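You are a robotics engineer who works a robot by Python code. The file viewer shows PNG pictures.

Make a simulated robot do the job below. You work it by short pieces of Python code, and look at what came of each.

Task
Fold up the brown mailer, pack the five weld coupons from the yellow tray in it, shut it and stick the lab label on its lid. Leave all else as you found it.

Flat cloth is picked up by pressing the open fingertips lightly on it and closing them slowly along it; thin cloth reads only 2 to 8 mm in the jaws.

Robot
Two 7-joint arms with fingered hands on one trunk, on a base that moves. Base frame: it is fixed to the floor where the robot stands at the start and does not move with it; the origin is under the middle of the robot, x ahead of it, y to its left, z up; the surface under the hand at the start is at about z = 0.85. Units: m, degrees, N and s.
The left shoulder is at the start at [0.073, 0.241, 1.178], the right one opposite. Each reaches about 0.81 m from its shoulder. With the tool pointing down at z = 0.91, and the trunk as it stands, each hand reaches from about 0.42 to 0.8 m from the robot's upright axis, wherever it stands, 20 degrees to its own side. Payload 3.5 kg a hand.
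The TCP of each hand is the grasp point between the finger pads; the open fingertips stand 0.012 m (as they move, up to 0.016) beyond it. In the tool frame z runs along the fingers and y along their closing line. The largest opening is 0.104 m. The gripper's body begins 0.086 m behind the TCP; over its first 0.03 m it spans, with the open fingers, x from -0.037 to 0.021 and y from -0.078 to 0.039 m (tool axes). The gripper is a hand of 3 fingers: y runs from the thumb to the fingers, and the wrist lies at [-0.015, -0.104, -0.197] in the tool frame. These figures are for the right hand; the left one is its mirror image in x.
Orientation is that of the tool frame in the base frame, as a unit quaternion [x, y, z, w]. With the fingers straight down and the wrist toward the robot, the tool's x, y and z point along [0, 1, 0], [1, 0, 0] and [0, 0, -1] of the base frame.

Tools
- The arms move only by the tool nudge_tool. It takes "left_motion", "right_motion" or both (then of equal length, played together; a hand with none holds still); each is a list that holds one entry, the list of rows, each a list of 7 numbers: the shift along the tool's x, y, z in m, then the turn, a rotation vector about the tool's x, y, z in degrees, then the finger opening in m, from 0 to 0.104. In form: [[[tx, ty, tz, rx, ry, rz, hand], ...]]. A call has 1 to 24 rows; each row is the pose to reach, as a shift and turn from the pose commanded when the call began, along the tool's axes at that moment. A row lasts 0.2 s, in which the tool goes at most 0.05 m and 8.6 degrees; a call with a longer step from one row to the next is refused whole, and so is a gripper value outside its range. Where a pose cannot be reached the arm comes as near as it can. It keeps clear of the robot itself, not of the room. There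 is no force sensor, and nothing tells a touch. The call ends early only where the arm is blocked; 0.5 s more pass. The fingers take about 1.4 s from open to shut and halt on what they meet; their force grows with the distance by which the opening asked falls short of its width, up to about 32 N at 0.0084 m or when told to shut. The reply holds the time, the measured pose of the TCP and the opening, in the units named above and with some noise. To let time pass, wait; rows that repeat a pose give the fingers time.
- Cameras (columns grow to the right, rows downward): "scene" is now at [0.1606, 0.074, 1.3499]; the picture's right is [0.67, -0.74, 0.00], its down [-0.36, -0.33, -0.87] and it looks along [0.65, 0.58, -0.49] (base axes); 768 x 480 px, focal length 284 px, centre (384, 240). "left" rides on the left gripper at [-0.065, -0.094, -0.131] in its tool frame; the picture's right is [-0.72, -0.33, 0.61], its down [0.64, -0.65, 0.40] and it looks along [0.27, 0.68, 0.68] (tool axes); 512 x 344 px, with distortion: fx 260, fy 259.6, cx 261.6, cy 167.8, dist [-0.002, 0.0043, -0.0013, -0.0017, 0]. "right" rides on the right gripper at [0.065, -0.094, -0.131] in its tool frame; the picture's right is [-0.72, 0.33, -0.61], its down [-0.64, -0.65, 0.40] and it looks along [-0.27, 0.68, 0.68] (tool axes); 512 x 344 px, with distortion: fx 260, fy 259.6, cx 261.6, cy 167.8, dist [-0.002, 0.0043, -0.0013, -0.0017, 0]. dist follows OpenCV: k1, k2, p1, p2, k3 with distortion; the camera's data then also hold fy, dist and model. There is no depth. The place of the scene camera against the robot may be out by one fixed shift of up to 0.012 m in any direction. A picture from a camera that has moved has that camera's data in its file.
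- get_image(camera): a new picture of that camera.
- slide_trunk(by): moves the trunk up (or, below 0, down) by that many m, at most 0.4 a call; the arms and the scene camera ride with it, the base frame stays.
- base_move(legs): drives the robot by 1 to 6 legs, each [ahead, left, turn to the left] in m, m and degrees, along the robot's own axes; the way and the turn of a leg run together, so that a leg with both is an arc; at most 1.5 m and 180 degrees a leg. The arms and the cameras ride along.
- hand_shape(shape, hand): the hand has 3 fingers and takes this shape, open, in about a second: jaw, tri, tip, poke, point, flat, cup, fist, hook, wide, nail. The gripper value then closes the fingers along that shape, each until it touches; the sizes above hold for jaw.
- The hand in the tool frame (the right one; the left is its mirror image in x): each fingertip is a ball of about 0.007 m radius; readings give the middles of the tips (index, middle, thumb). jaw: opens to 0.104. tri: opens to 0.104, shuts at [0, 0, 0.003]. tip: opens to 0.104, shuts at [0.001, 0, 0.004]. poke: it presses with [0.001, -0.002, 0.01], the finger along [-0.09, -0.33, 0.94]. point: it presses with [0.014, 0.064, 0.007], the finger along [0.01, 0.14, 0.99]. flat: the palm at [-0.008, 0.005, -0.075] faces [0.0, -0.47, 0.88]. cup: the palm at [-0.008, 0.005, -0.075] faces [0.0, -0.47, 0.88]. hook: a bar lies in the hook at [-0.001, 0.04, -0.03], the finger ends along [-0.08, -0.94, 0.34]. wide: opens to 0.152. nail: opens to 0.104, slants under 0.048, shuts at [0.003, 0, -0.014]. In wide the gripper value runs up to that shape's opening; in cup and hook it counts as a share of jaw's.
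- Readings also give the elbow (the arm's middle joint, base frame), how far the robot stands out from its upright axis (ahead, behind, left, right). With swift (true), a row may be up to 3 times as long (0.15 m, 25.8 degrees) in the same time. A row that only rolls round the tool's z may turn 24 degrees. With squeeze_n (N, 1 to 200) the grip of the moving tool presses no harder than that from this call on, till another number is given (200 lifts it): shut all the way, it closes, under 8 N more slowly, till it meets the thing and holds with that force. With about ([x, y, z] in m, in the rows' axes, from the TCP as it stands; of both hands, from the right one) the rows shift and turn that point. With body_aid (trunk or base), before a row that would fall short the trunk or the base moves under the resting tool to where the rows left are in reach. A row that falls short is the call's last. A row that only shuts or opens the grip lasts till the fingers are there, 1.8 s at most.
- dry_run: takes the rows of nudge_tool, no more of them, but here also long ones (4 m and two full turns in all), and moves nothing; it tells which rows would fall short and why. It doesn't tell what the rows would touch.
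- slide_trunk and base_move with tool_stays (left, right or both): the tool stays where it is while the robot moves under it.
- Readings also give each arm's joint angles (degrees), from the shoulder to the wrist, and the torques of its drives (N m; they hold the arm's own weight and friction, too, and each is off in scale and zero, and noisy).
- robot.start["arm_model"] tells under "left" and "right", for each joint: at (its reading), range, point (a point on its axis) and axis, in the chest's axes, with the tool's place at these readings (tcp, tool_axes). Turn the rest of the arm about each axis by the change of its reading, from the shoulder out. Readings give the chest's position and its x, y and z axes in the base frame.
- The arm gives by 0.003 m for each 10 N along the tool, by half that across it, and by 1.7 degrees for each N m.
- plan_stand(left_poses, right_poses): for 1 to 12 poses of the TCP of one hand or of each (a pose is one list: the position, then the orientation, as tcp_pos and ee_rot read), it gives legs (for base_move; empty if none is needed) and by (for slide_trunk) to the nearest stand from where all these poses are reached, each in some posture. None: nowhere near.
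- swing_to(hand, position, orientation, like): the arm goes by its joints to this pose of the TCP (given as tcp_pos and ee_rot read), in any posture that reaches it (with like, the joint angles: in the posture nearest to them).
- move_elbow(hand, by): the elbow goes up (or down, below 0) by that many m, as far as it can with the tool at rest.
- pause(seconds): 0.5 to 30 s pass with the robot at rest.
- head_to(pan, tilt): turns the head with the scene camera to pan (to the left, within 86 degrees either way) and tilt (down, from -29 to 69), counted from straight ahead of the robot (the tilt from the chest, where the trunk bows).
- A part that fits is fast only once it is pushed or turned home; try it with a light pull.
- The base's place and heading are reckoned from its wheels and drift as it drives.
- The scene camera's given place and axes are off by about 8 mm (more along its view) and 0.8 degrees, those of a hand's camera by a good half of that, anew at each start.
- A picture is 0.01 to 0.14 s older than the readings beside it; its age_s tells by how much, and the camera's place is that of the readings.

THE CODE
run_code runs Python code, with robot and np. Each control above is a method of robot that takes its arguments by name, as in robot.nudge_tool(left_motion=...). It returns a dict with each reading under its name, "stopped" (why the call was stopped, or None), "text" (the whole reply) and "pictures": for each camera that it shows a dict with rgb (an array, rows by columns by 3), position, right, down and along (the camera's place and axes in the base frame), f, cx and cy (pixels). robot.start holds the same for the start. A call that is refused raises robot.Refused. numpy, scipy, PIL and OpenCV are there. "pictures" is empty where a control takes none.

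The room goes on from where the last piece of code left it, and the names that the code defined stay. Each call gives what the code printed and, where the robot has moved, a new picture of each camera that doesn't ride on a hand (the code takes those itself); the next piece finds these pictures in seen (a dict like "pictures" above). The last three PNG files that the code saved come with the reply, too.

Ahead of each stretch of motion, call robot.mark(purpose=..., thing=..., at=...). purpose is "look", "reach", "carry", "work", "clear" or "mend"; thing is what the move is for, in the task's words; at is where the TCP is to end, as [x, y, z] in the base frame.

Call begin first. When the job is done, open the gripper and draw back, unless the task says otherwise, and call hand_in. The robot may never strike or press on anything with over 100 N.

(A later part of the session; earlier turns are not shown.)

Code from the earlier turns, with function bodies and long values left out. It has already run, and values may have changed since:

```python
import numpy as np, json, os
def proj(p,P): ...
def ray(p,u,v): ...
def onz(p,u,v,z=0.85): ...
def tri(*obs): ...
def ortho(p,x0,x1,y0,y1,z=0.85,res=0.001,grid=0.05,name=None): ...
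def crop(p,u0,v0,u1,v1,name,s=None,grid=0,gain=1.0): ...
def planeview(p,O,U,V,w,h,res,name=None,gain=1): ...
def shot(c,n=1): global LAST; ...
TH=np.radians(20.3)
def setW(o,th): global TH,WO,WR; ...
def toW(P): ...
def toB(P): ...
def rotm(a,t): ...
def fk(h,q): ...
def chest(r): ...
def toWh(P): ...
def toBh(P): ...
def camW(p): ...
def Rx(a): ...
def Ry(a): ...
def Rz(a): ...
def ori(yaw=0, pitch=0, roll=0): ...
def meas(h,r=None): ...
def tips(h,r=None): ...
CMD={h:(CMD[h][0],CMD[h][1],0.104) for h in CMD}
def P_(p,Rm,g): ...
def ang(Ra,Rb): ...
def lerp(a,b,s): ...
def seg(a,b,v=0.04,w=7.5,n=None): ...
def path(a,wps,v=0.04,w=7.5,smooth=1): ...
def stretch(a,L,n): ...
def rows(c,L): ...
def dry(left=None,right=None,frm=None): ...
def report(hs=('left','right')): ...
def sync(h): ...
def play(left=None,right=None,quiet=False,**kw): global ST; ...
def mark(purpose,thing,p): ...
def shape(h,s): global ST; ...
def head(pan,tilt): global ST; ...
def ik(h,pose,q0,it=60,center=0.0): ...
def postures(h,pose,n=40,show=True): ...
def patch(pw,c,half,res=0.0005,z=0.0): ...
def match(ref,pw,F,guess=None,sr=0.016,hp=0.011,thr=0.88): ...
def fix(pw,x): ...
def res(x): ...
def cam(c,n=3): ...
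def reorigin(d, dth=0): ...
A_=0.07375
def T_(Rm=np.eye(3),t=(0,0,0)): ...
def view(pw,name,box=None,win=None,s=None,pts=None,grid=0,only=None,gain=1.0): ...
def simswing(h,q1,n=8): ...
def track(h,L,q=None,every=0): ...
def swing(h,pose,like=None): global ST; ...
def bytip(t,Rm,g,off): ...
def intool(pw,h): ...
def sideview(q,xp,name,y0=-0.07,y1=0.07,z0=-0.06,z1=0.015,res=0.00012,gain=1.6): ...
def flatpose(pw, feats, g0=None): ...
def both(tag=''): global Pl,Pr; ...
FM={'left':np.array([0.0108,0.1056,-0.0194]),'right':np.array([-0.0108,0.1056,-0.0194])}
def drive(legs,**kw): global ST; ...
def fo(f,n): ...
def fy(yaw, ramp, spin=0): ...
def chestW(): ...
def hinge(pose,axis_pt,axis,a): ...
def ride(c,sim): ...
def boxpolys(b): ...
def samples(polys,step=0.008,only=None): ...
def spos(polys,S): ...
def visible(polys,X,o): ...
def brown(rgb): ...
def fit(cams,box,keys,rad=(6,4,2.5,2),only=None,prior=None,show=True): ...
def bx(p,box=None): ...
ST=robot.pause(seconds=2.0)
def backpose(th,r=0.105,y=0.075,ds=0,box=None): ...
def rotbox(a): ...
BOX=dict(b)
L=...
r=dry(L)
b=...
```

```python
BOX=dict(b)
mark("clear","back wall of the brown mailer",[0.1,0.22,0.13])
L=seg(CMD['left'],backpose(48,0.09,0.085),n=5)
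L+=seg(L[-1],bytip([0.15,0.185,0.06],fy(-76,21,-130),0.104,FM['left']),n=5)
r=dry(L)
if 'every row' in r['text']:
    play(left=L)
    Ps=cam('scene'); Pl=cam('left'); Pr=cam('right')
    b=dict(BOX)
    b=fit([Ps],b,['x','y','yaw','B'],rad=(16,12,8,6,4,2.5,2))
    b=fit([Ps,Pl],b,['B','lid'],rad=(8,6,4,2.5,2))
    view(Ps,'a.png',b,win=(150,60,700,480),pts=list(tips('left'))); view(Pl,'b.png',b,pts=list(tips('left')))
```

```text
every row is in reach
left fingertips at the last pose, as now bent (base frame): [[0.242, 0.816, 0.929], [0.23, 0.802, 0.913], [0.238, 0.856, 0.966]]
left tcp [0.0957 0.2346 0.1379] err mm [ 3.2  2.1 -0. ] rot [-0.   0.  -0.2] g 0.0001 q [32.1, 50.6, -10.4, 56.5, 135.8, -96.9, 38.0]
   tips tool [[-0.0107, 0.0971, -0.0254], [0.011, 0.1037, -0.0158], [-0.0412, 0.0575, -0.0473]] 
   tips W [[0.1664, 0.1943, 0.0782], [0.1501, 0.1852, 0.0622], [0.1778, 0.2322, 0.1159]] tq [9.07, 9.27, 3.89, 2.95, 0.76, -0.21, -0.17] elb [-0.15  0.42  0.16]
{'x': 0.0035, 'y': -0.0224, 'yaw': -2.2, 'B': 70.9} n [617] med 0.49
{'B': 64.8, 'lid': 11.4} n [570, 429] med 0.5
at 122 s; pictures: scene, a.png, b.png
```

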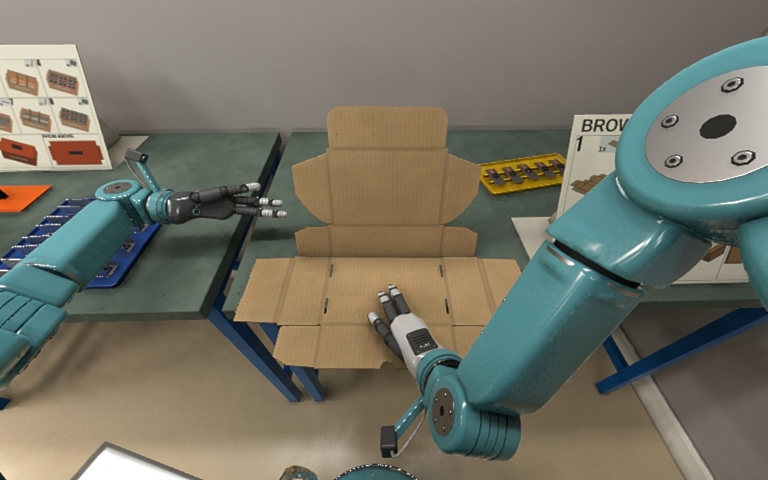

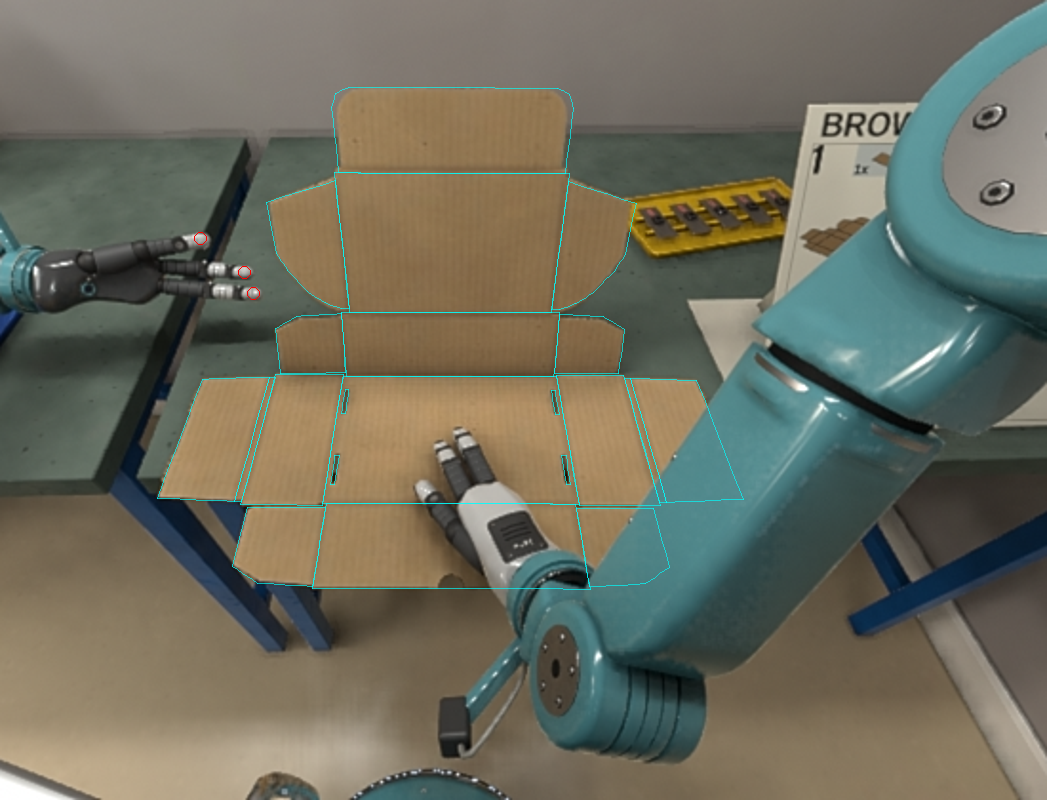

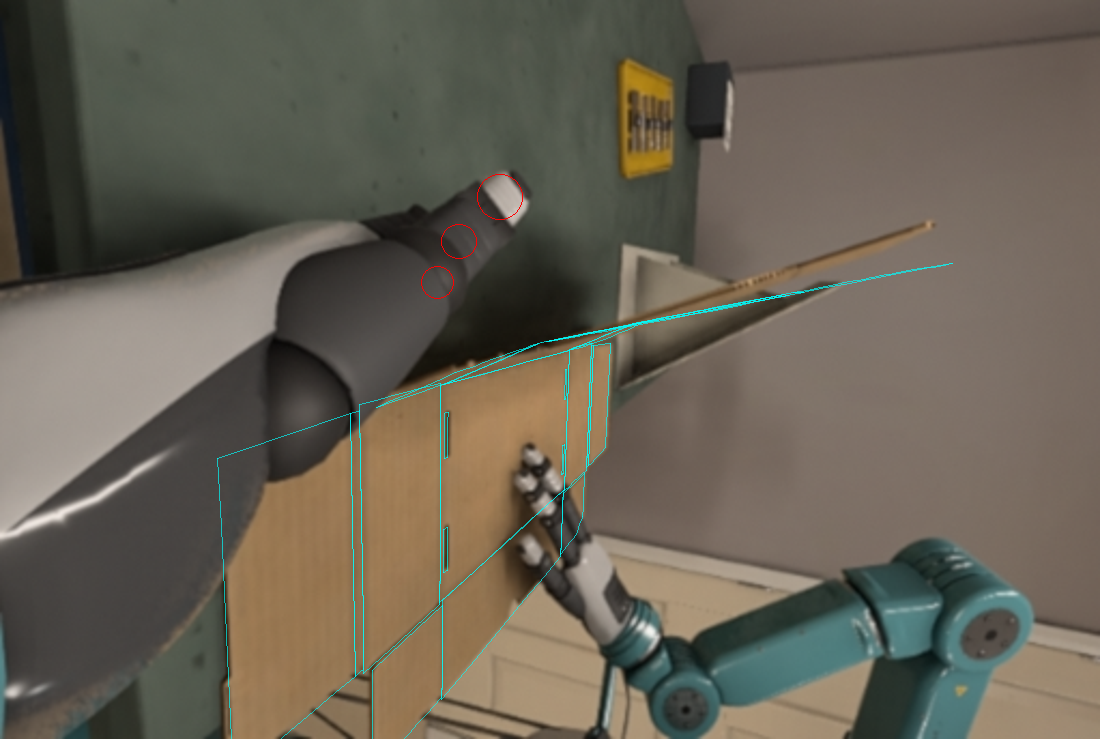

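```python
BOX=dict(x=0.0036,y=-0.0224,yaw=-2.2,B=70.5)
def handpts(h,pose):
    s=1 if h=='right' else -1
    T=np.array([[-0.011*s,0.106,-0.019],[0.04*s,0.057,-0.047],[0.065*s,-0.094,-0.131],[-0.015*s,-0.104,-0.197]])
    return pose[0]+T@pose[1].T
def simswing(h,q1,n=9,q0=None):
    cp,cR=chestW(); q0=np.array(ST[h+'_joint angles'] if q0 is None else q0)
    for s in np.linspace(0,1,n):
        p,Rm,pts,ax=fk(h,q0+(np.array(q1)-q0)*s); H=handpts(h,(cR@p+cp,cR@Rm))
        print('  tip',np.round(H[0],2),'cam',np.round(H[2],2),'wr',np.round(H[3],2),'elb',np.round(cR@pts[3]+cp,2))
def frontpose(th,r=0.058,y=-0.05,box=None):
    t=np.radians(th); u=np.array([-np.cos(t),0,np.sin(t)]); v=np.array([np.sin(t),0,np.cos(t)])
    return bytip(bx(np.array([-A_,y,0.0008])+r*u-0.009*v,box),fy(np.interp(th,[0,90,145],[48,45,40]),np.interp(th,[0,60,145],[0,10,35]),0),0.104,FM['right'])
oH=fy(-98,42,-35)
hold=bytip(bx([0.018,0.03,-0.006]),oH,0.104,FM['left'])
L=path(CMD['left'],[bytip([0.075,0.195,0.07],fy(-82,28,-85),0.104,FM['left']),bytip([0.03,0.10,0.06],fy(-94,38,-45),0.104,FM['left']),bytip(bx([0.018,0.03,0.018]),oH,0.104,FM['left'])],v=0.035,w=8.2)
L+=seg(L[-1],hold,n=4); track('left',L)
Rr=path(CMD['right'],[bytip([-0.015,-0.04,0.03],fy(18,22),0.104,FM['right']),bytip([-0.08,-0.12,0.14],fy(30,35),0.104,FM['right'])])
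q0=track('right',Rr)
tgt=bytip([-0.17,-0.11,0.05],fy(48,10,0),0.104,FM['right'])
for q,el in postures('right',tgt):
    if q[5]<0:
        print(np.round(q)); simswing('right',q,q0=q0)
        track('right',seg(tgt,frontpose(-10))+[frontpose(t) for t in range(0,146,8)],q)
```

```text
left end [ 43  41 -33  99  82 -98 -13] worst 0.0001 margin 13.2 elb [-0.11  0.36  0.15] wr [0.08 0.17 0.21]
right end [ 159   18 -147  144 -136   19  -77] worst 0.0442 margin 0.0 elb [-0.32 -0.35  0.58] wr [-0.22 -0.21  0.35]
at 122 s; pictures: none, as the robot has not moved
```

```python
oH=fy(-94,42,-35)
mark("reach","base of the brown mailer",[0.0,0.1,0.05])
L=path(CMD['left'],[bytip([0.075,0.195,0.07],fy(-82,28,-85),0.104,FM['left']),bytip([0.03,0.10,0.06],fy(-92,38,-45),0.104,FM['left']),bytip(bx([0.02,0.04,0.03]),oH,0.104,FM['left'])],v=0.035,w=8.2)
Rr=seg(CMD['right'],bytip([-0.004,-0.035,0.02],fy(17,21),0.104,FM['right']),n=3)
Rr+=seg(Rr[-1],bytip([-0.01,-0.11,0.045],fy(18,32),0.104,FM['right']),n=6)
r=dry(L,Rr)
def robotW():
    x,y,hd=ST['robot x, y, heading']; p=toW([x,y,0]); return p[0],p[1],hd-np.degrees(TH)
def leg_to(x,y,hd):
    x0,y0,h0=robotW(); dth=hd-h0; d=Rz(-h0-dth/2)@np.array([x-x0,y-y0,0]); k=np.sinc(np.radians(dth)/2/np.pi)
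    return [float(d[0]/k),float(d[1]/k),float(dth)]
print(robotW(),leg_to(-0.51,-0.022,-2))
if 'every row' in r['text']:
    play(left=L,right=Rr,quiet=True)
    drive([leg_to(-0.51,-0.022,-2)],tool_stays='left'); head(0,47)
    sync('left');sync('right'); report()
    Ps=cam('scene'); b=fit([Ps],BOX,['x','y','yaw','B'],rad=(8,6,4,2.5,2))
    view(Ps,'a.png',b,win=(150,60,700,480),pts=list(tips('left'))+list(tips('right')))
```

```text
every row is in reach
left fingertips at the last pose, as now bent (base frame): [[0.164, 0.595, 0.897], [0.177, 0.604, 0.878], [0.134, 0.609, 0.941]]
right fingertips at the last pose, as now bent (base frame): [[0.171, 0.483, 0.901], [0.193, 0.472, 0.895], [0.124, 0.48, 0.926]]
(np.float64(-0.4518762451084997), np.float64(0.02571614351337932), np.float64(-17.09)) [-0.049549758023520823, -0.056857939443681456, 15.09]
stopped None [] [-0.301, 0.3621, 20.3] robot W [-0.509 -0.024  0.   ]
left tcp [-0.0134  0.1179  0.0499] err mm [0. 0. 0.] rot [0. 0. 0.] g 0.0001 q [65.4, 22.0, -42.0, 68.7, 79.0, -105.0, -27.3]
   tips tool [[-0.0107, 0.0971, -0.0254], [0.011, 0.1037, -0.0158], [-0.0412, 0.0575, -0.0473]] 
   tips W [[0.0104, 0.0199, 0.0464], [0.0253, 0.0225, 0.027], [-0.0127, 0.0429, 0.0901]] tq [14.13, 1.47, 3.79, 3.16, 0.45, 0.08, -0.04] elb [-0.17  0.3   0.19]
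right tcp [-0.1448 -0.0853  0.0327] err mm [0. 0. 0.] rot [0. 0. 0.] g 0.0961 q [119.7, 20.5, -132.5, 134.8, -143.1, 51.0, -77.2]
   tips tool [[0.0118, 0.096, -0.0253], [-0.0109, 0.1058, -0.0201], [0.0403, 0.0571, -0.0476]] 
   tips W [[-0.0695, -0.0222, 0.0515], [-0.0493, -0.0361, 0.0456], [-0.1163, -0.0188, 0.0764]] tq [7.82, 0.04, 4.1, -0.31, -0.32, -0.02, 0.09] elb [-0.17 -0.36  0.41]
{'x': -0.0035, 'y': -0.0239, 'yaw': -1.7, 'B': 66.6} n [579] med 0.48
at 130 s; pictures: scene, a.png
```

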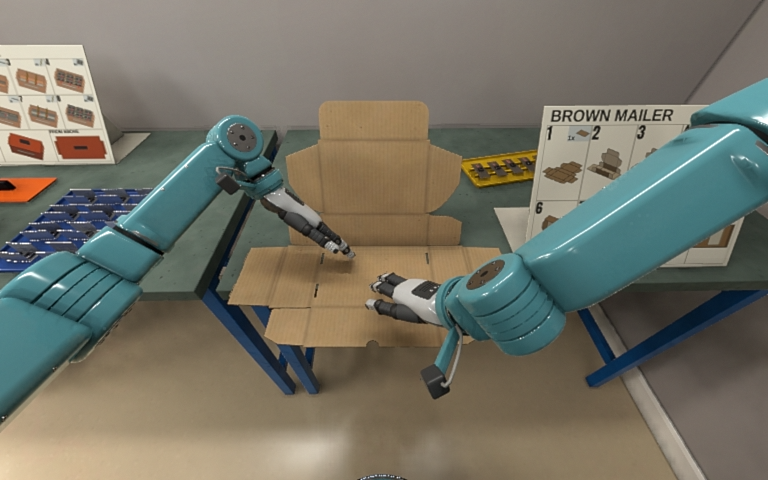

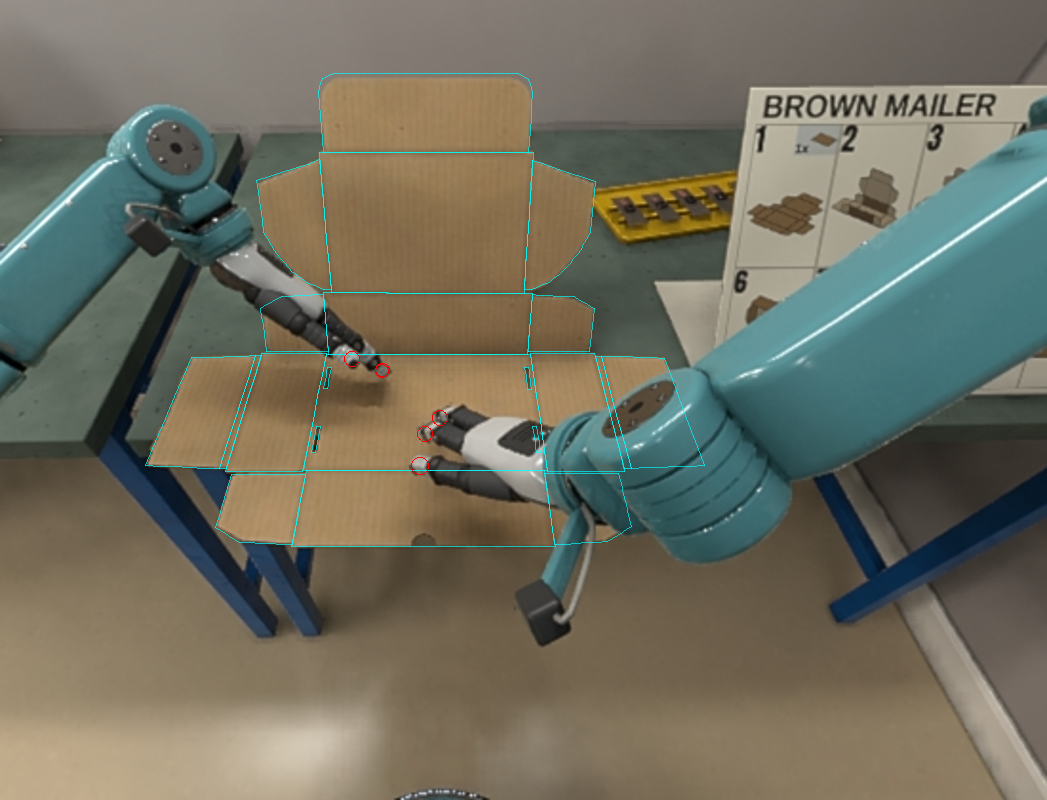

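```python
b=fit([Ps],b,['x','y','yaw','B','lid'],rad=(4,2.5,2)); BOX=dict(b)
def tableedge(Ps,ys=(0.40,-0.33,-0.45,-0.55)):
    a=np.array(ortho(Ps,-0.12,0.03,-0.7,0.5,z=0.0,res=0.0006,grid=0)).astype(float); out=[]
    for y in ys:
        c=int((0.5-y)/0.0006); col=a[:,c-8:c+8,1].mean(1); k=np.argmin(np.gradient(col)[75:150])+75; out.append((y,round(0.03-k*0.0006,4)))
    return out
print(tableedge(Ps))
def frontpose(th,r=0.058,y=-0.05,box=None):
    t=np.radians(th); u=np.array([-np.cos(t),0,np.sin(t)]); v=np.array([np.sin(t),0,np.cos(t)])
    return bytip(bx(np.array([-A_,y,0.0008])+r*u-0.009*v,box),fy(np.interp(th,[0,90,145],[60,55,48]),np.interp(th,[0,60,145],[0,10,35]),0),0.104,FM['right'])
Rr=path(CMD['right'],[bytip([-0.07,-0.13,0.13],fy(35,35),0.104,FM['right'])])
q0=track('right',Rr)
tgt=bytip([-0.16,-0.12,0.06],fy(60,12,0),0.104,FM['right'])
for q,el in postures('right',tgt):
    if q[5]<0:
        print(np.round(q)); simswing('right',q,q0=q0)
        track('right',seg(tgt,frontpose(-10))+[frontpose(t) for t in range(0,146,8)],q)
```

```text
{'x': -0.0034, 'y': -0.0236, 'yaw': -1.6, 'B': 71.7, 'lid': -12.7} n [592] med 0.4
[(0.4, np.float64(-0.033)), (-0.33, np.float64(-0.0228)), (-0.45, np.float64(-0.0252)), (-0.55, np.float64(-0.0408))]
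right end [ 151   40 -147  144 -117   35 -106] worst 0.0171 margin 0.0 elb [-0.29 -0.45  0.5 ] wr [-0.21 -0.24  0.33]
   [ -10    1   18  143   60 -100  -52] [-0.52 -0.28  0.03]
   [-17  47   0 143  66 -55 -30] [-0.52 -0.48  0.13]
   [ -7  74 -22 143  58 -29 -10] [-0.46 -0.55  0.23]
   [ 23  82 -55 143  46 -21   6] [-0.42 -0.56  0.27]
   [  91   82 -127  143   24  -15   32] [-0.39 -0.56  0.3 ]
   [-60 107  20 143 -16 -14  76] [-0.36 -0.55  0.34]
   [  -9    0   19  143 -121  101  127] [-0.51 -0.27  0.03]
   [ -16   62   -8  143 -116   41  159] [-0.49 -0.53  0.18]
   [  29   83  -62  143 -135   20 -172] [-0.42 -0.56  0.27]
   [-57 109  17 143 154  15 -94] [-0.35 -0.55  0.35]
[ -10.    1.   18.  143.   60. -100.  -52.]
  tip [-0.05 -0.13  0.14] cam [-0.25 -0.17  0.27] wr [-0.21 -0.24  0.33] elb [-0.29 -0.45  0.5 ]
  tip [-0.18  0.02  0.13] cam [-0.29 -0.1   0.31] wr [-0.23 -0.18  0.31] elb [-0.22 -0.43  0.45]
  tip [-0.28  0.12  0.23] cam [-0.28 -0.07  0.38] wr [-0.25 -0.14  0.31] elb [-0.18 -0.4   0.38]
  tip [-0.29  0.15  0.36] cam [-0.23 -0.07  0.41] wr [-0.26 -0.12  0.32] elb [-0.17 -0.38  0.29]
  tip [-0.2   0.12  0.45] cam [-0.17 -0.11  0.39] wr [-0.26 -0.12  0.34] elb [-0.19 -0.36  0.2 ]
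  tip [-0.08  0.06  0.43] cam [-0.14 -0.15  0.31] wr [-0.24 -0.15  0.33] elb [-0.23 -0.33  0.12]
  tip [-0.02 -0.01  0.31] cam [-0.16 -0.19  0.21] wr [-0.22 -0.21  0.3 ] elb [-0.31 -0.32  0.06]
  tip [-0.05 -0.07  0.16] cam [-0.23 -0.23  0.14] wr [-0.23 -0.27  0.24] elb [-0.41 -0.3   0.03]
  tip [-0.16 -0.12  0.06] cam [-0.34 -0.27  0.11] wr [-0.28 -0.34  0.17] elb [-0.52 -0.28  0.03]
right end [  22    0  -13  129   23 -115  -22] worst 0.0006 margin 0.0 elb [-0.35 -0.26  0.04] wr [-0.16 -0.22  0.24]
[ -7.  74. -22. 143.  58. -29. -10.]
  tip [-0.05 -0.13  0.14] cam [-0.25 -0.17  0.27] wr [-0.21 -0.24  0.33] elb [-0.29 -0.45  0.5 ]
  tip [-0.14 -0.06  0.1 ] cam [-0.26 -0.12  0.3 ] wr [-0.22 -0.22  0.3 ] elb [-0.25 -0.47  0.44]
  tip [-0.21  0.    0.11] cam [-0.22 -0.12  0.32] wr [-0.22 -0.21  0.28] elb [-0.24 -0.48  0.36]
  tip [-0.24  0.03  0.15] cam [-0.17 -0.14  0.3 ] wr [-0.22 -0.22  0.26] elb [-0.25 -0.49  0.3 ]
  tip [-0.23  0.04  0.19] cam [-0.14 -0.18  0.24] wr [-0.23 -0.23  0.24] elb [-0.28 -0.51  0.25]
  tip [-0.19  0.01  0.2 ] cam [-0.16 -0.22  0.16] wr [-0.23 -0.26  0.22] elb [-0.33 -0.52  0.21]
  tip [-0.15 -0.03  0.18] cam [-0.21 -0.25  0.11] wr [-0.25 -0.29  0.2 ] elb [-0.38 -0.53  0.2 ]
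  tip [-0.14 -0.08  0.12] cam [-0.28 -0.27  0.09] wr [-0.26 -0.31  0.18] elb [-0.42 -0.54  0.21]
  tip [-0.16 -0.12  0.06] cam [-0.34 -0.28  0.11] wr [-0.28 -0.34  0.17] elb [-0.46 -0.55  0.23]
right end [ 39  33 -39 129  47 -92  10] worst 0.0001 margin 4.8 elb [-0.3  -0.42  0.11] wr [-0.16 -0.22  0.24]
[-17.  47.  -0. 143.  66. -55. -30.]
  tip [-0.05 -0.13  0.14] cam [-0.25 -0.17  0.27] wr [-0.21 -0.24  0.33] elb [-0.29 -0.45  0.5 ]
  tip [-0.16 -0.02  0.11] cam [-0.27 -0.11  0.3 ] wr [-0.22 -0.21  0.31] elb [-0.24 -0.45  0.44]
  tip [-0.24  0.06  0.15] cam [-0.24 -0.09  0.34] wr [-0.23 -0.18  0.29] elb [-0.21 -0.45  0.36]
  tip [-0.25  0.09  0.23] cam [-0.18 -0.11  0.34] wr [-0.23 -0.18  0.28] elb [-0.22 -0.46  0.28]
  tip [-0.21  0.09  0.28] cam [-0.14 -0.14  0.29] wr [-0.23 -0.19  0.27] elb [-0.25 -0.46  0.21]
  tip [-0.14  0.05  0.28] cam [-0.14 -0.18  0.21] wr [-0.23 -0.21  0.25] elb [-0.3  -0.46  0.15]
  tip [-0.1  -0.01  0.22] cam [-0.19 -0.22  0.13] wr [-0.23 -0.25  0.22] elb [-0.37 -0.47  0.12]
  tip [-0.1  -0.07  0.13] cam [-0.26 -0.25  0.1 ] wr [-0.25 -0.29  0.19] elb [-0.44 -0.48  0.11]
  tip [-0.16 -0.12  0.06] cam [-0.34 -0.27  0.11] wr [-0.28 -0.34  0.17] elb [-0.52 -0.48  0.13]
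right end [  31   23  -29  129   41 -101    1] worst 0.0002 margin 4.8 elb [-0.32 -0.37  0.07] wr [-0.16 -0.22  0.24]
[ 23.  82. -55. 143.  46. -21.   6.]
  tip [-0.05 -0.13  0.14] cam [-0.25 -0.17  0.27] wr [-0.21 -0.24  0.33] elb [-0.29 -0.45  0.5 ]
  tip [-0.13 -0.08  0.09] cam [-0.25 -0.13  0.29] wr [-0.21 -0.23  0.31] elb [-0.26 -0.47  0.45]
  tip [-0.19 -0.04  0.08] cam [-0.21 -0.13  0.31] wr [-0.22 -0.23  0.28] elb [-0.25 -0.49  0.39]
  tip [-0.24 -0.01  0.11] cam [-0.16 -0.15  0.28] wr [-0.22 -0.24  0.26] elb [-0.26 -0.51  0.33]
  tip [-0.25  0.01  0.14] cam [-0.14 -0.19  0.22] wr [-0.23 -0.25  0.24] elb [-0.29 -0.52  0.29]
  tip [-0.23 -0.    0.16] cam [-0.16 -0.23  0.15] wr [-0.24 -0.27  0.22] elb [-0.32 -0.53  0.26]
  tip [-0.19 -0.03  0.16] cam [-0.22 -0.26  0.1 ] wr [-0.25 -0.29  0.2 ] elb [-0.36 -0.54  0.25]
  tip [-0.16 -0.07  0.12] cam [-0.29 -0.27  0.09] wr [-0.26 -0.32  0.18] elb [-0.4  -0.55  0.25]
  tip [-0.16 -0.12  0.06] cam [-0.34 -0.28  0.11] wr [-0.28 -0.34  0.17] elb [-0.42 -0.56  0.27]
right end [ 50  42 -53 129  52 -82  19] worst 0.0002 margin 4.8 elb [-0.28 -0.45  0.16] wr [-0.16 -0.22  0.24]
[  91.   82. -127.  143.   24.  -15.   32.]
  tip [-0.05 -0.13  0.14] cam [-0.25 -0.17  0.27] wr [-0.21 -0.24  0.33] elb [-0.29 -0.45  0.5 ]
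  tip [-0.1  -0.13  0.09] cam [-0.24 -0.15  0.29] wr [-0.21 -0.25  0.31] elb [-0.28 -0.47  0.47]
  tip [-0.16 -0.12  0.06] cam [-0.19 -0.16  0.3 ] wr [-0.21 -0.26  0.29] elb [-0.28 -0.49  0.43]
  tip [-0.21 -0.1   0.05] cam [-0.15 -0.19  0.27] wr [-0.22 -0.27  0.27] elb [-0.28 -0.51  0.4 ]
  tip [-0.25 -0.08  0.07] cam [-0.14 -0.24  0.21] wr [-0.22 -0.28  0.25] elb [-0.3  -0.52  0.37]
  tip [-0.25 -0.05  0.09] cam [-0.17 -0.27  0.15] wr [-0.23 -0.3   0.23] elb [-0.31 -0.54  0.34]
  tip [-0.23 -0.05  0.11] cam [-0.23 -0.29  0.11] wr [-0.25 -0.31  0.21] elb [-0.34 -0.55  0.32]
  tip [-0.19 -0.07  0.1 ] cam [-0.29 -0.29  0.09] wr [-0.26 -0.32  0.19] elb [-0.36 -0.56  0.31]
  tip [-0.16 -0.12  0.06] cam [-0.34 -0.27  0.11] wr [-0.28 -0.34  0.17] elb [-0.39 -0.56  0.3 ]
right end [ 108   45 -119  129   57  -45   48] worst 0.0002 margin 4.8 elb [-0.22 -0.47  0.35] wr [-0.16 -0.22  0.24]
[-60. 107.  20. 143. -16. -14.  76.]
  tip [-0.05 -0.13  0.14] cam [-0.25 -0.17  0.27] wr [-0.21 -0.24  0.33] elb [-0.29 -0.45  0.5 ]
  tip [-0.13 -0.06  0.1 ] cam [-0.24 -0.13  0.3 ] wr [-0.22 -0.23  0.3 ] elb [-0.25 -0.48  0.41]
  tip [-0.18 -0.02  0.1 ] cam [-0.19 -0.14  0.31] wr [-0.22 -0.24  0.27] elb [-0.26 -0.51  0.32]
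  tip [-0.2  -0.02  0.11] cam [-0.14 -0.21  0.26] wr [-0.23 -0.27  0.24] elb [-0.32 -0.53  0.26]
  tip [-0.2  -0.05  0.12] cam [-0.15 -0.28  0.18] wr [-0.24 -0.31  0.22] elb [-0.38 -0.55  0.25]
  tip [-0.19 -0.09  0.12] cam [-0.2  -0.33  0.12] wr [-0.26 -0.34  0.2 ] elb [-0.42 -0.56  0.27]
  tip [-0.18 -0.12  0.11] cam [-0.26 -0.35  0.09] wr [-0.28 -0.36  0.19] elb [-0.43 -0.57  0.31]
  tip [-0.16 -0.13  0.1 ] cam [-0.31 -0.33  0.1 ] wr [-0.28 -0.36  0.19] elb [-0.41 -0.56  0.34]
  tip [-0.16 -0.12  0.06] cam [-0.34 -0.28  0.11] wr [-0.28 -0.34  0.17] elb [-0.36 -0.55  0.34]
right end [-54 147  39 129  49 -29  67] worst 0.1657 margin 0.0 elb [-0.21 -0.42  0.43] wr [-0.16 -0.22  0.24]
at 130 s; pictures: none, as the robot has not moved
```

```python
oH=fy(-84,42,-38)
mark("reach","front wall of the brown mailer",[-0.2,-0.2,0.03])
L=seg(CMD['left'],bytip(bx([0.022,0.03,0.016]),oH,0.104,FM['left']),n=3)
L+=seg(L[-1],bytip(bx([0.022,0.03,-0.006]),oH,0.104,FM['left']),n=4)
Rr=stretch(CMD['right'],path(CMD['right'],[bytip([-0.04,-0.15,0.115],fy(35,25),0.104,FM['right'])]),7)
q0=track('right',Rr)
tgt=bytip([-0.16,-0.12,0.05],fy(68,10,0),0.104,FM['right'])
q1,e,pts=ik('right',tgt,[20,75,-45,135,55,-35,-10]); print(np.round(q1),e); simswing('right',q1,q0=q0)
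r=dry(L,Rr)
if 'every row' in r['text']:
    play(left=L,right=Rr)
```

```text
right end [ 138   54 -147  144 -143   37 -104] worst 0.002 margin 0.0 elb [-0.29 -0.51  0.43] wr [-0.22 -0.28  0.28]
[ 21.  79. -51. 135.  85. -21. -37.] 2.081093987899956e-05
  tip [-0.04 -0.15  0.11] cam [-0.25 -0.21  0.22] wr [-0.22 -0.28  0.28] elb [-0.29 -0.51  0.43]
  tip [-0.1  -0.12  0.06] cam [-0.25 -0.17  0.25] wr [-0.21 -0.27  0.26] elb [-0.28 -0.51  0.38]
  tip [-0.16 -0.08  0.05] cam [-0.21 -0.17  0.27] wr [-0.21 -0.27  0.24] elb [-0.28 -0.52  0.34]
  tip [-0.2  -0.04  0.07] cam [-0.15 -0.19  0.26] wr [-0.22 -0.27  0.23] elb [-0.3  -0.53  0.3 ]
  tip [-0.2  -0.03  0.1 ] cam [-0.13 -0.23  0.2 ] wr [-0.22 -0.28  0.21] elb [-0.32 -0.53  0.27]
  tip [-0.18 -0.04  0.11] cam [-0.14 -0.27  0.13] wr [-0.22 -0.3   0.19] elb [-0.35 -0.54  0.25]
  tip [-0.16 -0.06  0.1 ] cam [-0.2  -0.3   0.08] wr [-0.23 -0.31  0.18] elb [-0.37 -0.55  0.24]
  tip [-0.15 -0.09  0.08] cam [-0.26 -0.3   0.07] wr [-0.24 -0.34  0.16] elb [-0.4  -0.55  0.24]
  tip [-0.16 -0.12  0.05] cam [-0.31 -0.3   0.09] wr [-0.25 -0.36  0.15] elb [-0.42 -0.56  0.25]
every row is in reach
left fingertips at the last pose, as now bent (base frame): [[0.163, 0.579, 0.861], [0.174, 0.59, 0.842], [0.133, 0.587, 0.906]]
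right fingertips at the last pose, as now bent (base frame): [[0.156, 0.427, 0.97], [0.181, 0.423, 0.966], [0.111, 0.409, 0.99]]
left tcp [-0.0381  0.0921  0.0198] err mm [ 1.5 -1.2  3.8] rot [-2.  -1.2 -0.1] g 0.0001 q [58.1, 26.7, -43.3, 80.2, 80.9, -94.7, -12.7]
   tips tool [[-0.0107, 0.0971, -0.0254], [0.0046, 0.1077, -0.0231], [-0.0412, 0.0575, -0.0473]] 
   tips W [[0.0051, 0.0009, 0.0195], [0.0195, -0.0011, 0.0076], [-0.0215, 0.0206, 0.0628]] tq [9.0, 1.49, 1.5, 0.85, -1.01, 0.04, 0.2] elb [-0.2   0.32  0.16]
right tcp [-0.1304 -0.2012  0.0907] err mm [ 1.3 -0.2  0.8] rot [0.  0.2 0.3] g 0.0961 q [120.0, 63.8, -124.9, 144.1, -132.7, 47.0, -120.1]
   tips tool [[0.0118, 0.096, -0.0253], [-0.0109, 0.1058, -0.0201], [0.0403, 0.0571, -0.0476]] 
   tips W [[-0.06, -0.1371, 0.1209], [-0.0387, -0.1498, 0.1162], [-0.109, -0.1369, 0.1413]] tq [5.86, -2.35, 4.66, 0.33, -0.27, -0.46, 0.15] elb [-0.3  -0.53  0.37]
at 132 s; pictures: scene
```

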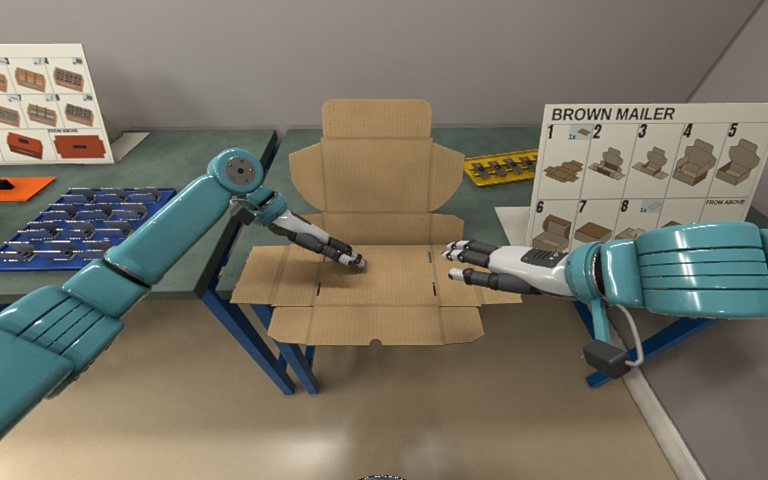

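```python
q1,e,pts=ik('right',tgt,[5,65,-28,135,88,-35,-50]); print(np.round(q1),e); simswing('right',q1)
swing('right',tgt,q1)
Ps=cam('scene'); b=fit([Ps],BOX,['x','y','yaw','B','lid'],rad=(6,4,2.5,2)); BOX=dict(b)
view(Ps,'a.png',b,win=(150,60,700,480),pts=list(tips('left'))+list(tips('right')))
Pr=cam('right'); view(Pr,'b.png',b)
```

```text
[ -1.  72. -25. 136.  84. -31. -38.] 3.9032386871287665e-05
  tip [-0.04 -0.15  0.11] cam [-0.25 -0.2   0.21] wr [-0.21 -0.28  0.28] elb [-0.3  -0.53  0.36]
  tip [-0.11 -0.1   0.08] cam [-0.25 -0.18  0.26] wr [-0.21 -0.27  0.26] elb [-0.3  -0.53  0.33]
  tip [-0.16 -0.06  0.09] cam [-0.21 -0.18  0.29] wr [-0.21 -0.27  0.25] elb [-0.31 -0.53  0.29]
  tip [-0.18 -0.03  0.12] cam [-0.16 -0.21  0.28] wr [-0.21 -0.28  0.23] elb [-0.32 -0.54  0.27]
  tip [-0.16 -0.03  0.14] cam [-0.12 -0.25  0.23] wr [-0.22 -0.29  0.21] elb [-0.34 -0.54  0.24]
  tip [-0.14 -0.05  0.14] cam [-0.13 -0.29  0.15] wr [-0.22 -0.3   0.2 ] elb [-0.37 -0.54  0.22]
  tip [-0.12 -0.07  0.12] cam [-0.18 -0.3   0.09] wr [-0.23 -0.32  0.18] elb [-0.39 -0.54  0.21]
  tip [-0.13 -0.1   0.08] cam [-0.26 -0.31  0.07] wr [-0.24 -0.34  0.17] elb [-0.42 -0.55  0.21]
  tip [-0.16 -0.12  0.05] cam [-0.31 -0.3   0.09] wr [-0.25 -0.36  0.15] elb [-0.45 -0.55  0.22]
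right tcp [-0.2055 -0.2044 -0.0007] err mm [-0.2 -1.   0.5] rot [ 0.2 -0.1 -0.1] g 0.0961 q [0.3, 72.2, -26.6, 134.9, 83.9, -29.8, -38.9]
   tips tool [[0.0118, 0.096, -0.0253], [-0.0109, 0.1058, -0.0201], [0.0403, 0.0571, -0.0476]] 
   tips W [[-0.1852, -0.1229, 0.0535], [-0.16, -0.1213, 0.0516], [-0.2281, -0.1529, 0.0624]] tq [3.05, 6.38, 3.6, 4.27, 0.31, 0.62, 0.13] elb [-0.44 -0.55  0.22]
{'x': -0.001, 'y': -0.029, 'yaw': -1.7, 'B': 69.9, 'lid': -10.2} n [680] med 0.52
at 138 s; pictures: scene, a.png, b.png
```

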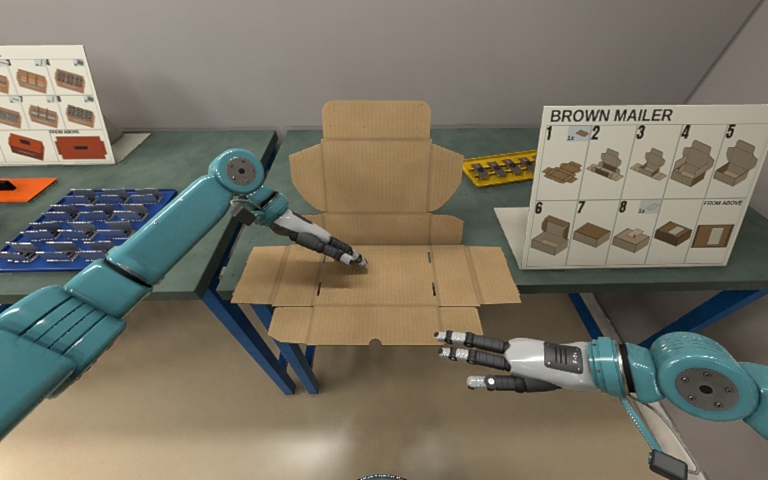

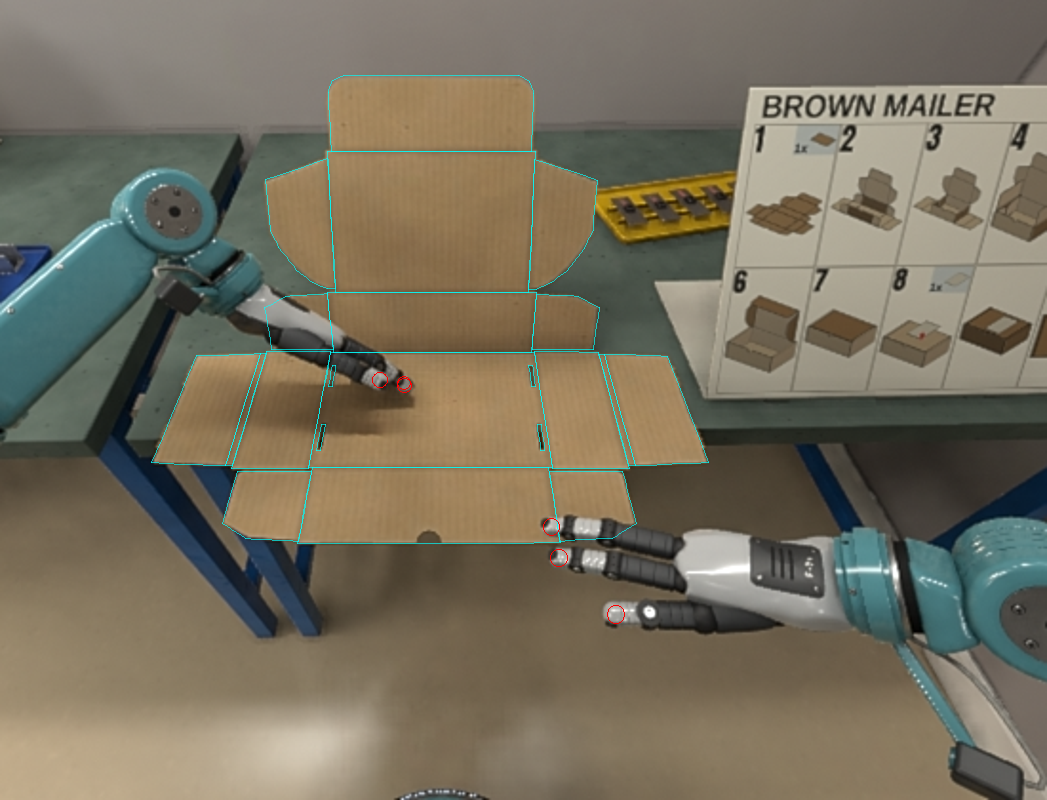

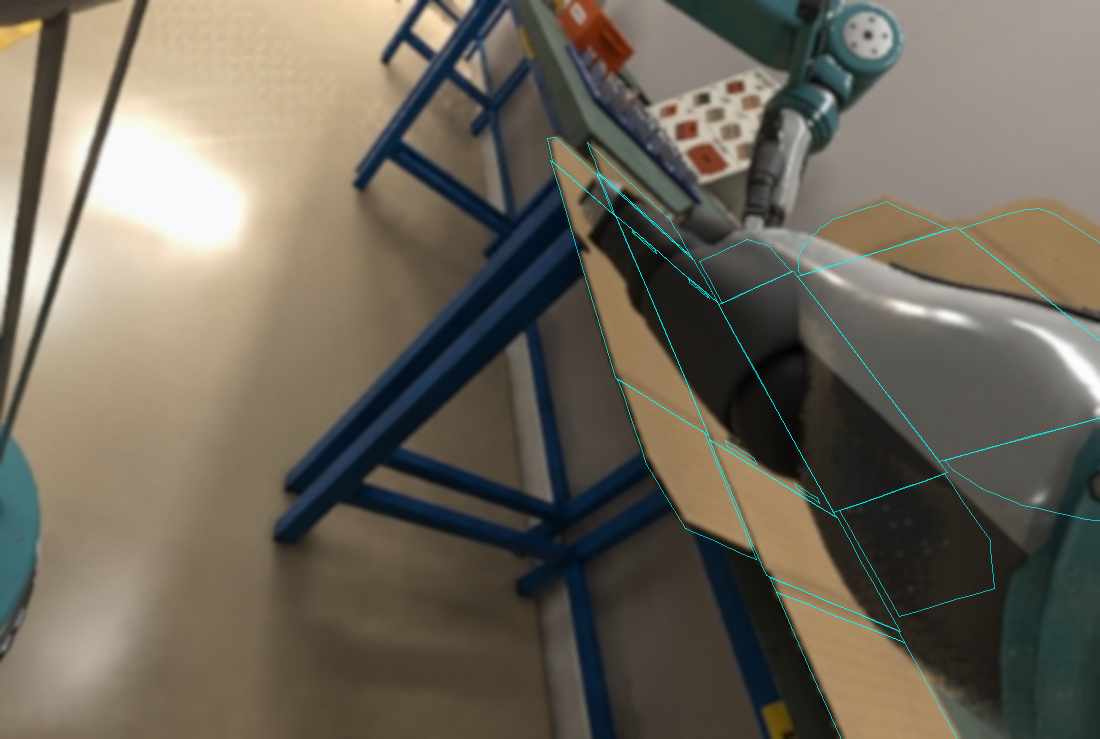

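```python
BOX.update(B=69,lid=0)
def frontpose(th,r=0.061,y=-0.04,box=None):
    t=np.radians(th); u=np.array([-np.cos(t),0,np.sin(t)]); v=np.array([np.sin(t),0,np.cos(t)])
    return bytip(bx(np.array([-A_,y,0.0008])+r*u-0.009*v,box),fy(np.interp(th,[0,90,145],[64,60,55]),np.interp(th,[0,60,145],[0,10,30]),0),0.104,FM['right'])
mark("work","front wall of the brown mailer",frontpose(145)[0])
Rr=path(CMD['right'],[bytip([-0.175,-0.10,0.02],fy(66,5),0.104,FM['right']),bytip([-0.172,-0.08,-0.022],fy(64,0),0.104,FM['right']),frontpose(-9)],v=0.025)
Rr+=[frontpose(t) for t in np.linspace(-2,103,14)]
L=seg(CMD['left'],bytip(bx([0.017,0.035,-0.013]),fy(-85,42,-33),0.104,FM['left']),n=4)
print(CMD['left'][0],L[-1][0]); track('right',Rr)
r=dry(L,Rr)
if 'every row' in r['text']:
    play(left=L,right=Rr)
    Ps=cam('scene'); b=dict(BOX); b['F']=100; b=fit([Ps],b,['x','y','yaw','F'],rad=(8,6,4,2.5,2))
    view(Ps,'a.png',b,win=(200,150,600,420),pts=list(tips('left'))+list(tips('right')))
    Pl=cam('left'); view(Pl,'b.png',b)
```

```text
[-0.0396719   0.09332132  0.01600262] [-0.03667319  0.0971581   0.00591592]
right end [ 26  44 -32 133  55 -68  -5] worst 0.0002 margin 8.4 elb [-0.36 -0.47  0.12] wr [-0.19 -0.27  0.21]
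every row is in reach
left fingertips at the last pose, as now bent (base frame): [[0.159, 0.578, 0.853], [0.175, 0.587, 0.837], [0.127, 0.587, 0.896]]
right fingertips at the last pose, as now bent (base frame): [[0.097, 0.481, 0.916], [0.121, 0.487, 0.913], [0.062, 0.444, 0.933]]
left tcp [-0.0328  0.094   0.0173] err mm [ 3.9 -3.1 11.4] rot [-4.2 -2.6  0.2] g 0.0001 q [57.2, 27.2, -43.3, 81.1, 79.9, -92.0, -18.9]
   tips tool [[-0.0107, 0.0971, -0.0254], [0.011, 0.106, -0.0195], [-0.0412, 0.0575, -0.0473]] 
   tips W [[0.0039, 0.0002, 0.0234], [0.0221, 0.0012, 0.0075], [-0.0251, 0.023, 0.0636]] tq [3.01, 3.97, -2.67, -1.37, -2.45, -2.16, 0.38] elb [-0.2   0.33  0.16]
right tcp [-0.1337 -0.1464  0.0299] err mm [-0.8  2.1  1.5] rot [-0.1 -0.2  0.5] g 0.0961 q [26.1, 43.7, -32.7, 133.5, 55.4, -68.7, -5.3]
   tips tool [[0.0118, 0.096, -0.0253], [-0.0105, 0.1075, -0.0206], [0.0403, 0.0571, -0.0476]] 
   tips W [[-0.0972, -0.0615, 0.0682], [-0.0719, -0.0626, 0.0652], [-0.143, -0.0827, 0.0848]] tq [5.85, 3.18, 5.12, 3.57, -0.59, 1.36, 0.34] elb [-0.36 -0.47  0.12]
{'x': -0.0019, 'y': -0.0278, 'yaw': -1.5, 'F': 100.8} n [555] med 0.44
at 142 s; pictures: scene, a.png, b.png
```

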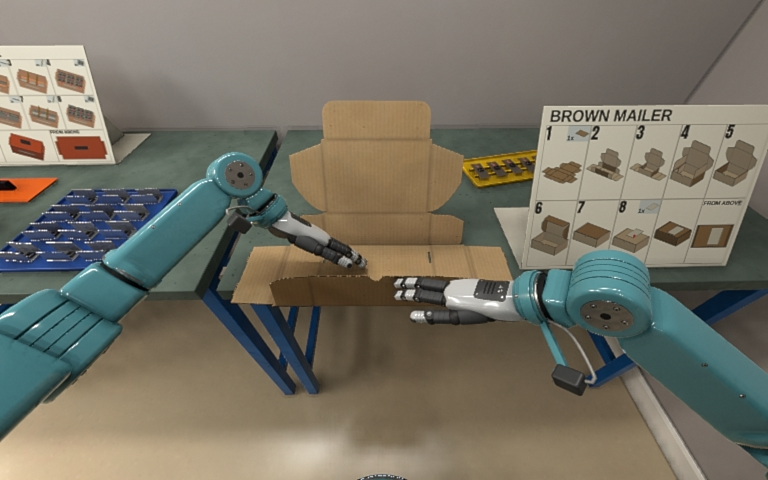

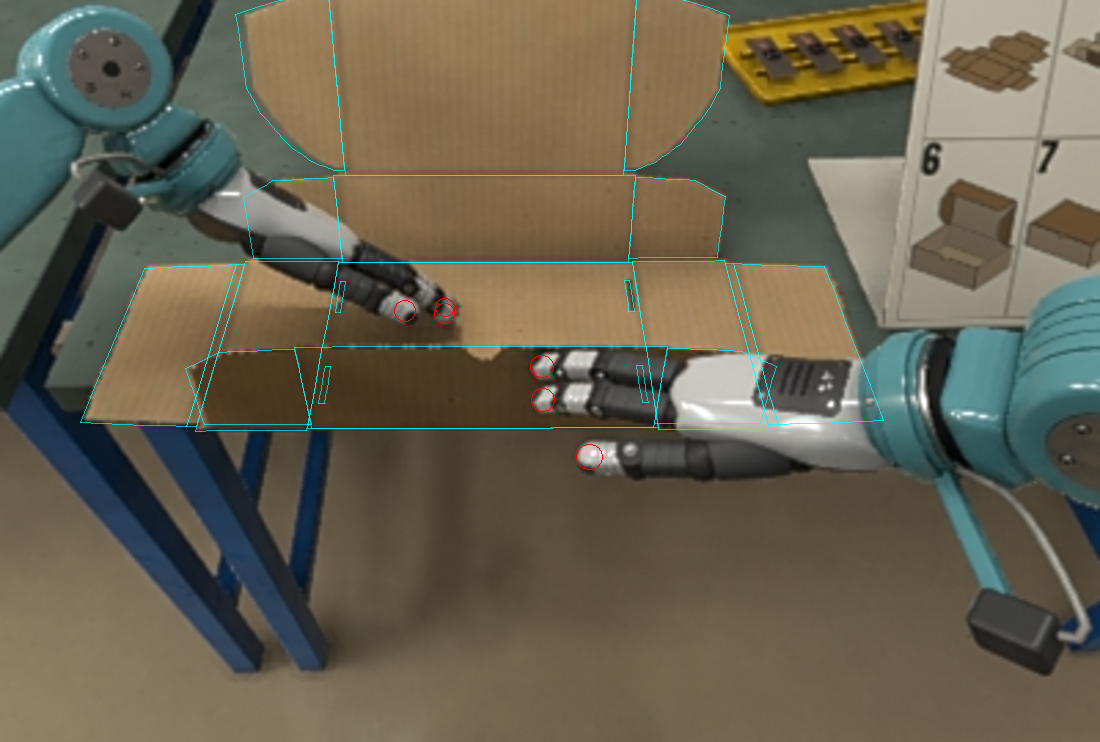

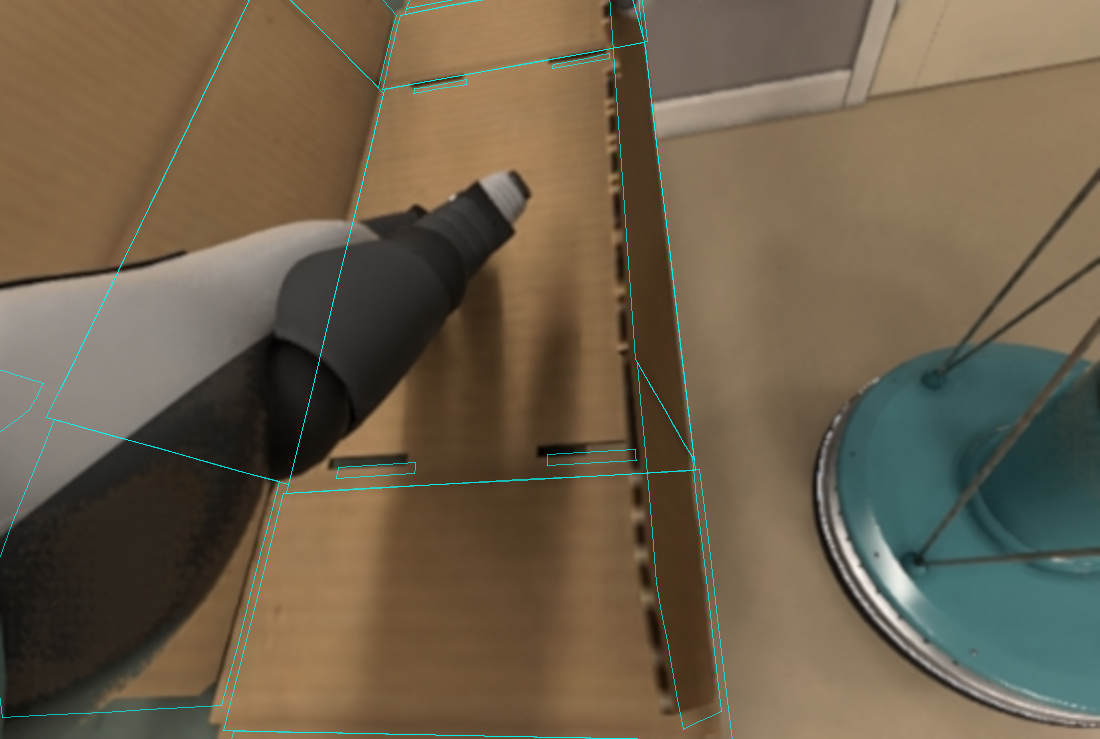

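```python
BOX=dict(b)
L=seg(CMD['left'],bytip(bx([0.018,0.035,-0.008]),fy(-85,42,-48),0.104,FM['left']),n=3)
Rr=[frontpose(t,r=0.06) for t in np.linspace(107,153,10)]
r=dry(L,Rr)
if 'every row' in r['text']:
    play(left=L,right=Rr)
    Ps=cam('scene'); b=dict(BOX); b['F']=145; b=fit([Ps],b,['x','y','yaw','F'],rad=(8,6,4,2.5,2))
    view(Ps,'a.png',b,win=(200,150,600,420),pts=list(tips('left'))+list(tips('right')))
    Pl=cam('left'); view(Pl,'b.png',b)
```

```text
every row is in reach
left fingertips at the last pose, as now bent (base frame): [[0.164, 0.579, 0.861], [0.175, 0.588, 0.842], [0.138, 0.586, 0.909]]
right fingertips at the last pose, as now bent (base frame): [[0.137, 0.499, 0.892], [0.161, 0.505, 0.888], [0.101, 0.468, 0.915]]
left tcp [-0.0435  0.0848  0.0301] err mm [ 3.7 -3.6  9.2] rot [-3.1 -2.8  0.2] g 0.0001 q [57.4, 25.7, -41.4, 77.5, 83.6, -95.2, -7.7]
   tips tool [[-0.0107, 0.0971, -0.0254], [0.0106, 0.1056, -0.0192], [-0.0412, 0.0575, -0.0473]] 
   tips W [[0.0083, -0.0018, 0.0279], [0.022, 0.0018, 0.0089], [-0.0155, 0.017, 0.0733]] tq [3.86, 5.29, -1.81, -0.36, -1.94, -2.52, 0.4] elb [-0.2   0.32  0.16]
right tcp [-0.0987 -0.1463  0.0261] err mm [-1.6  1.6  5.9] rot [ 1.5 -1.4  1. ] g 0.0961 q [36.7, 36.7, -38.0, 125.1, 52.5, -79.2, -1.5]
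   tips tool [[0.0118, 0.096, -0.0253], [-0.0088, 0.1076, -0.0233], [0.0403, 0.0571, -0.0476]] 
   tips W [[-0.0549, -0.0602, 0.0516], [-0.0313, -0.0621, 0.0497], [-0.1004, -0.0764, 0.0736]] tq [5.48, 3.2, 3.18, -0.03, -1.05, 0.49, 0.46] elb [-0.31 -0.44  0.12]
{'x': -0.0007, 'y': -0.0274, 'yaw': -1.2, 'F': 150.1} n [513] med 0.36
at 145 s; pictures: scene, a.png, b.png
```

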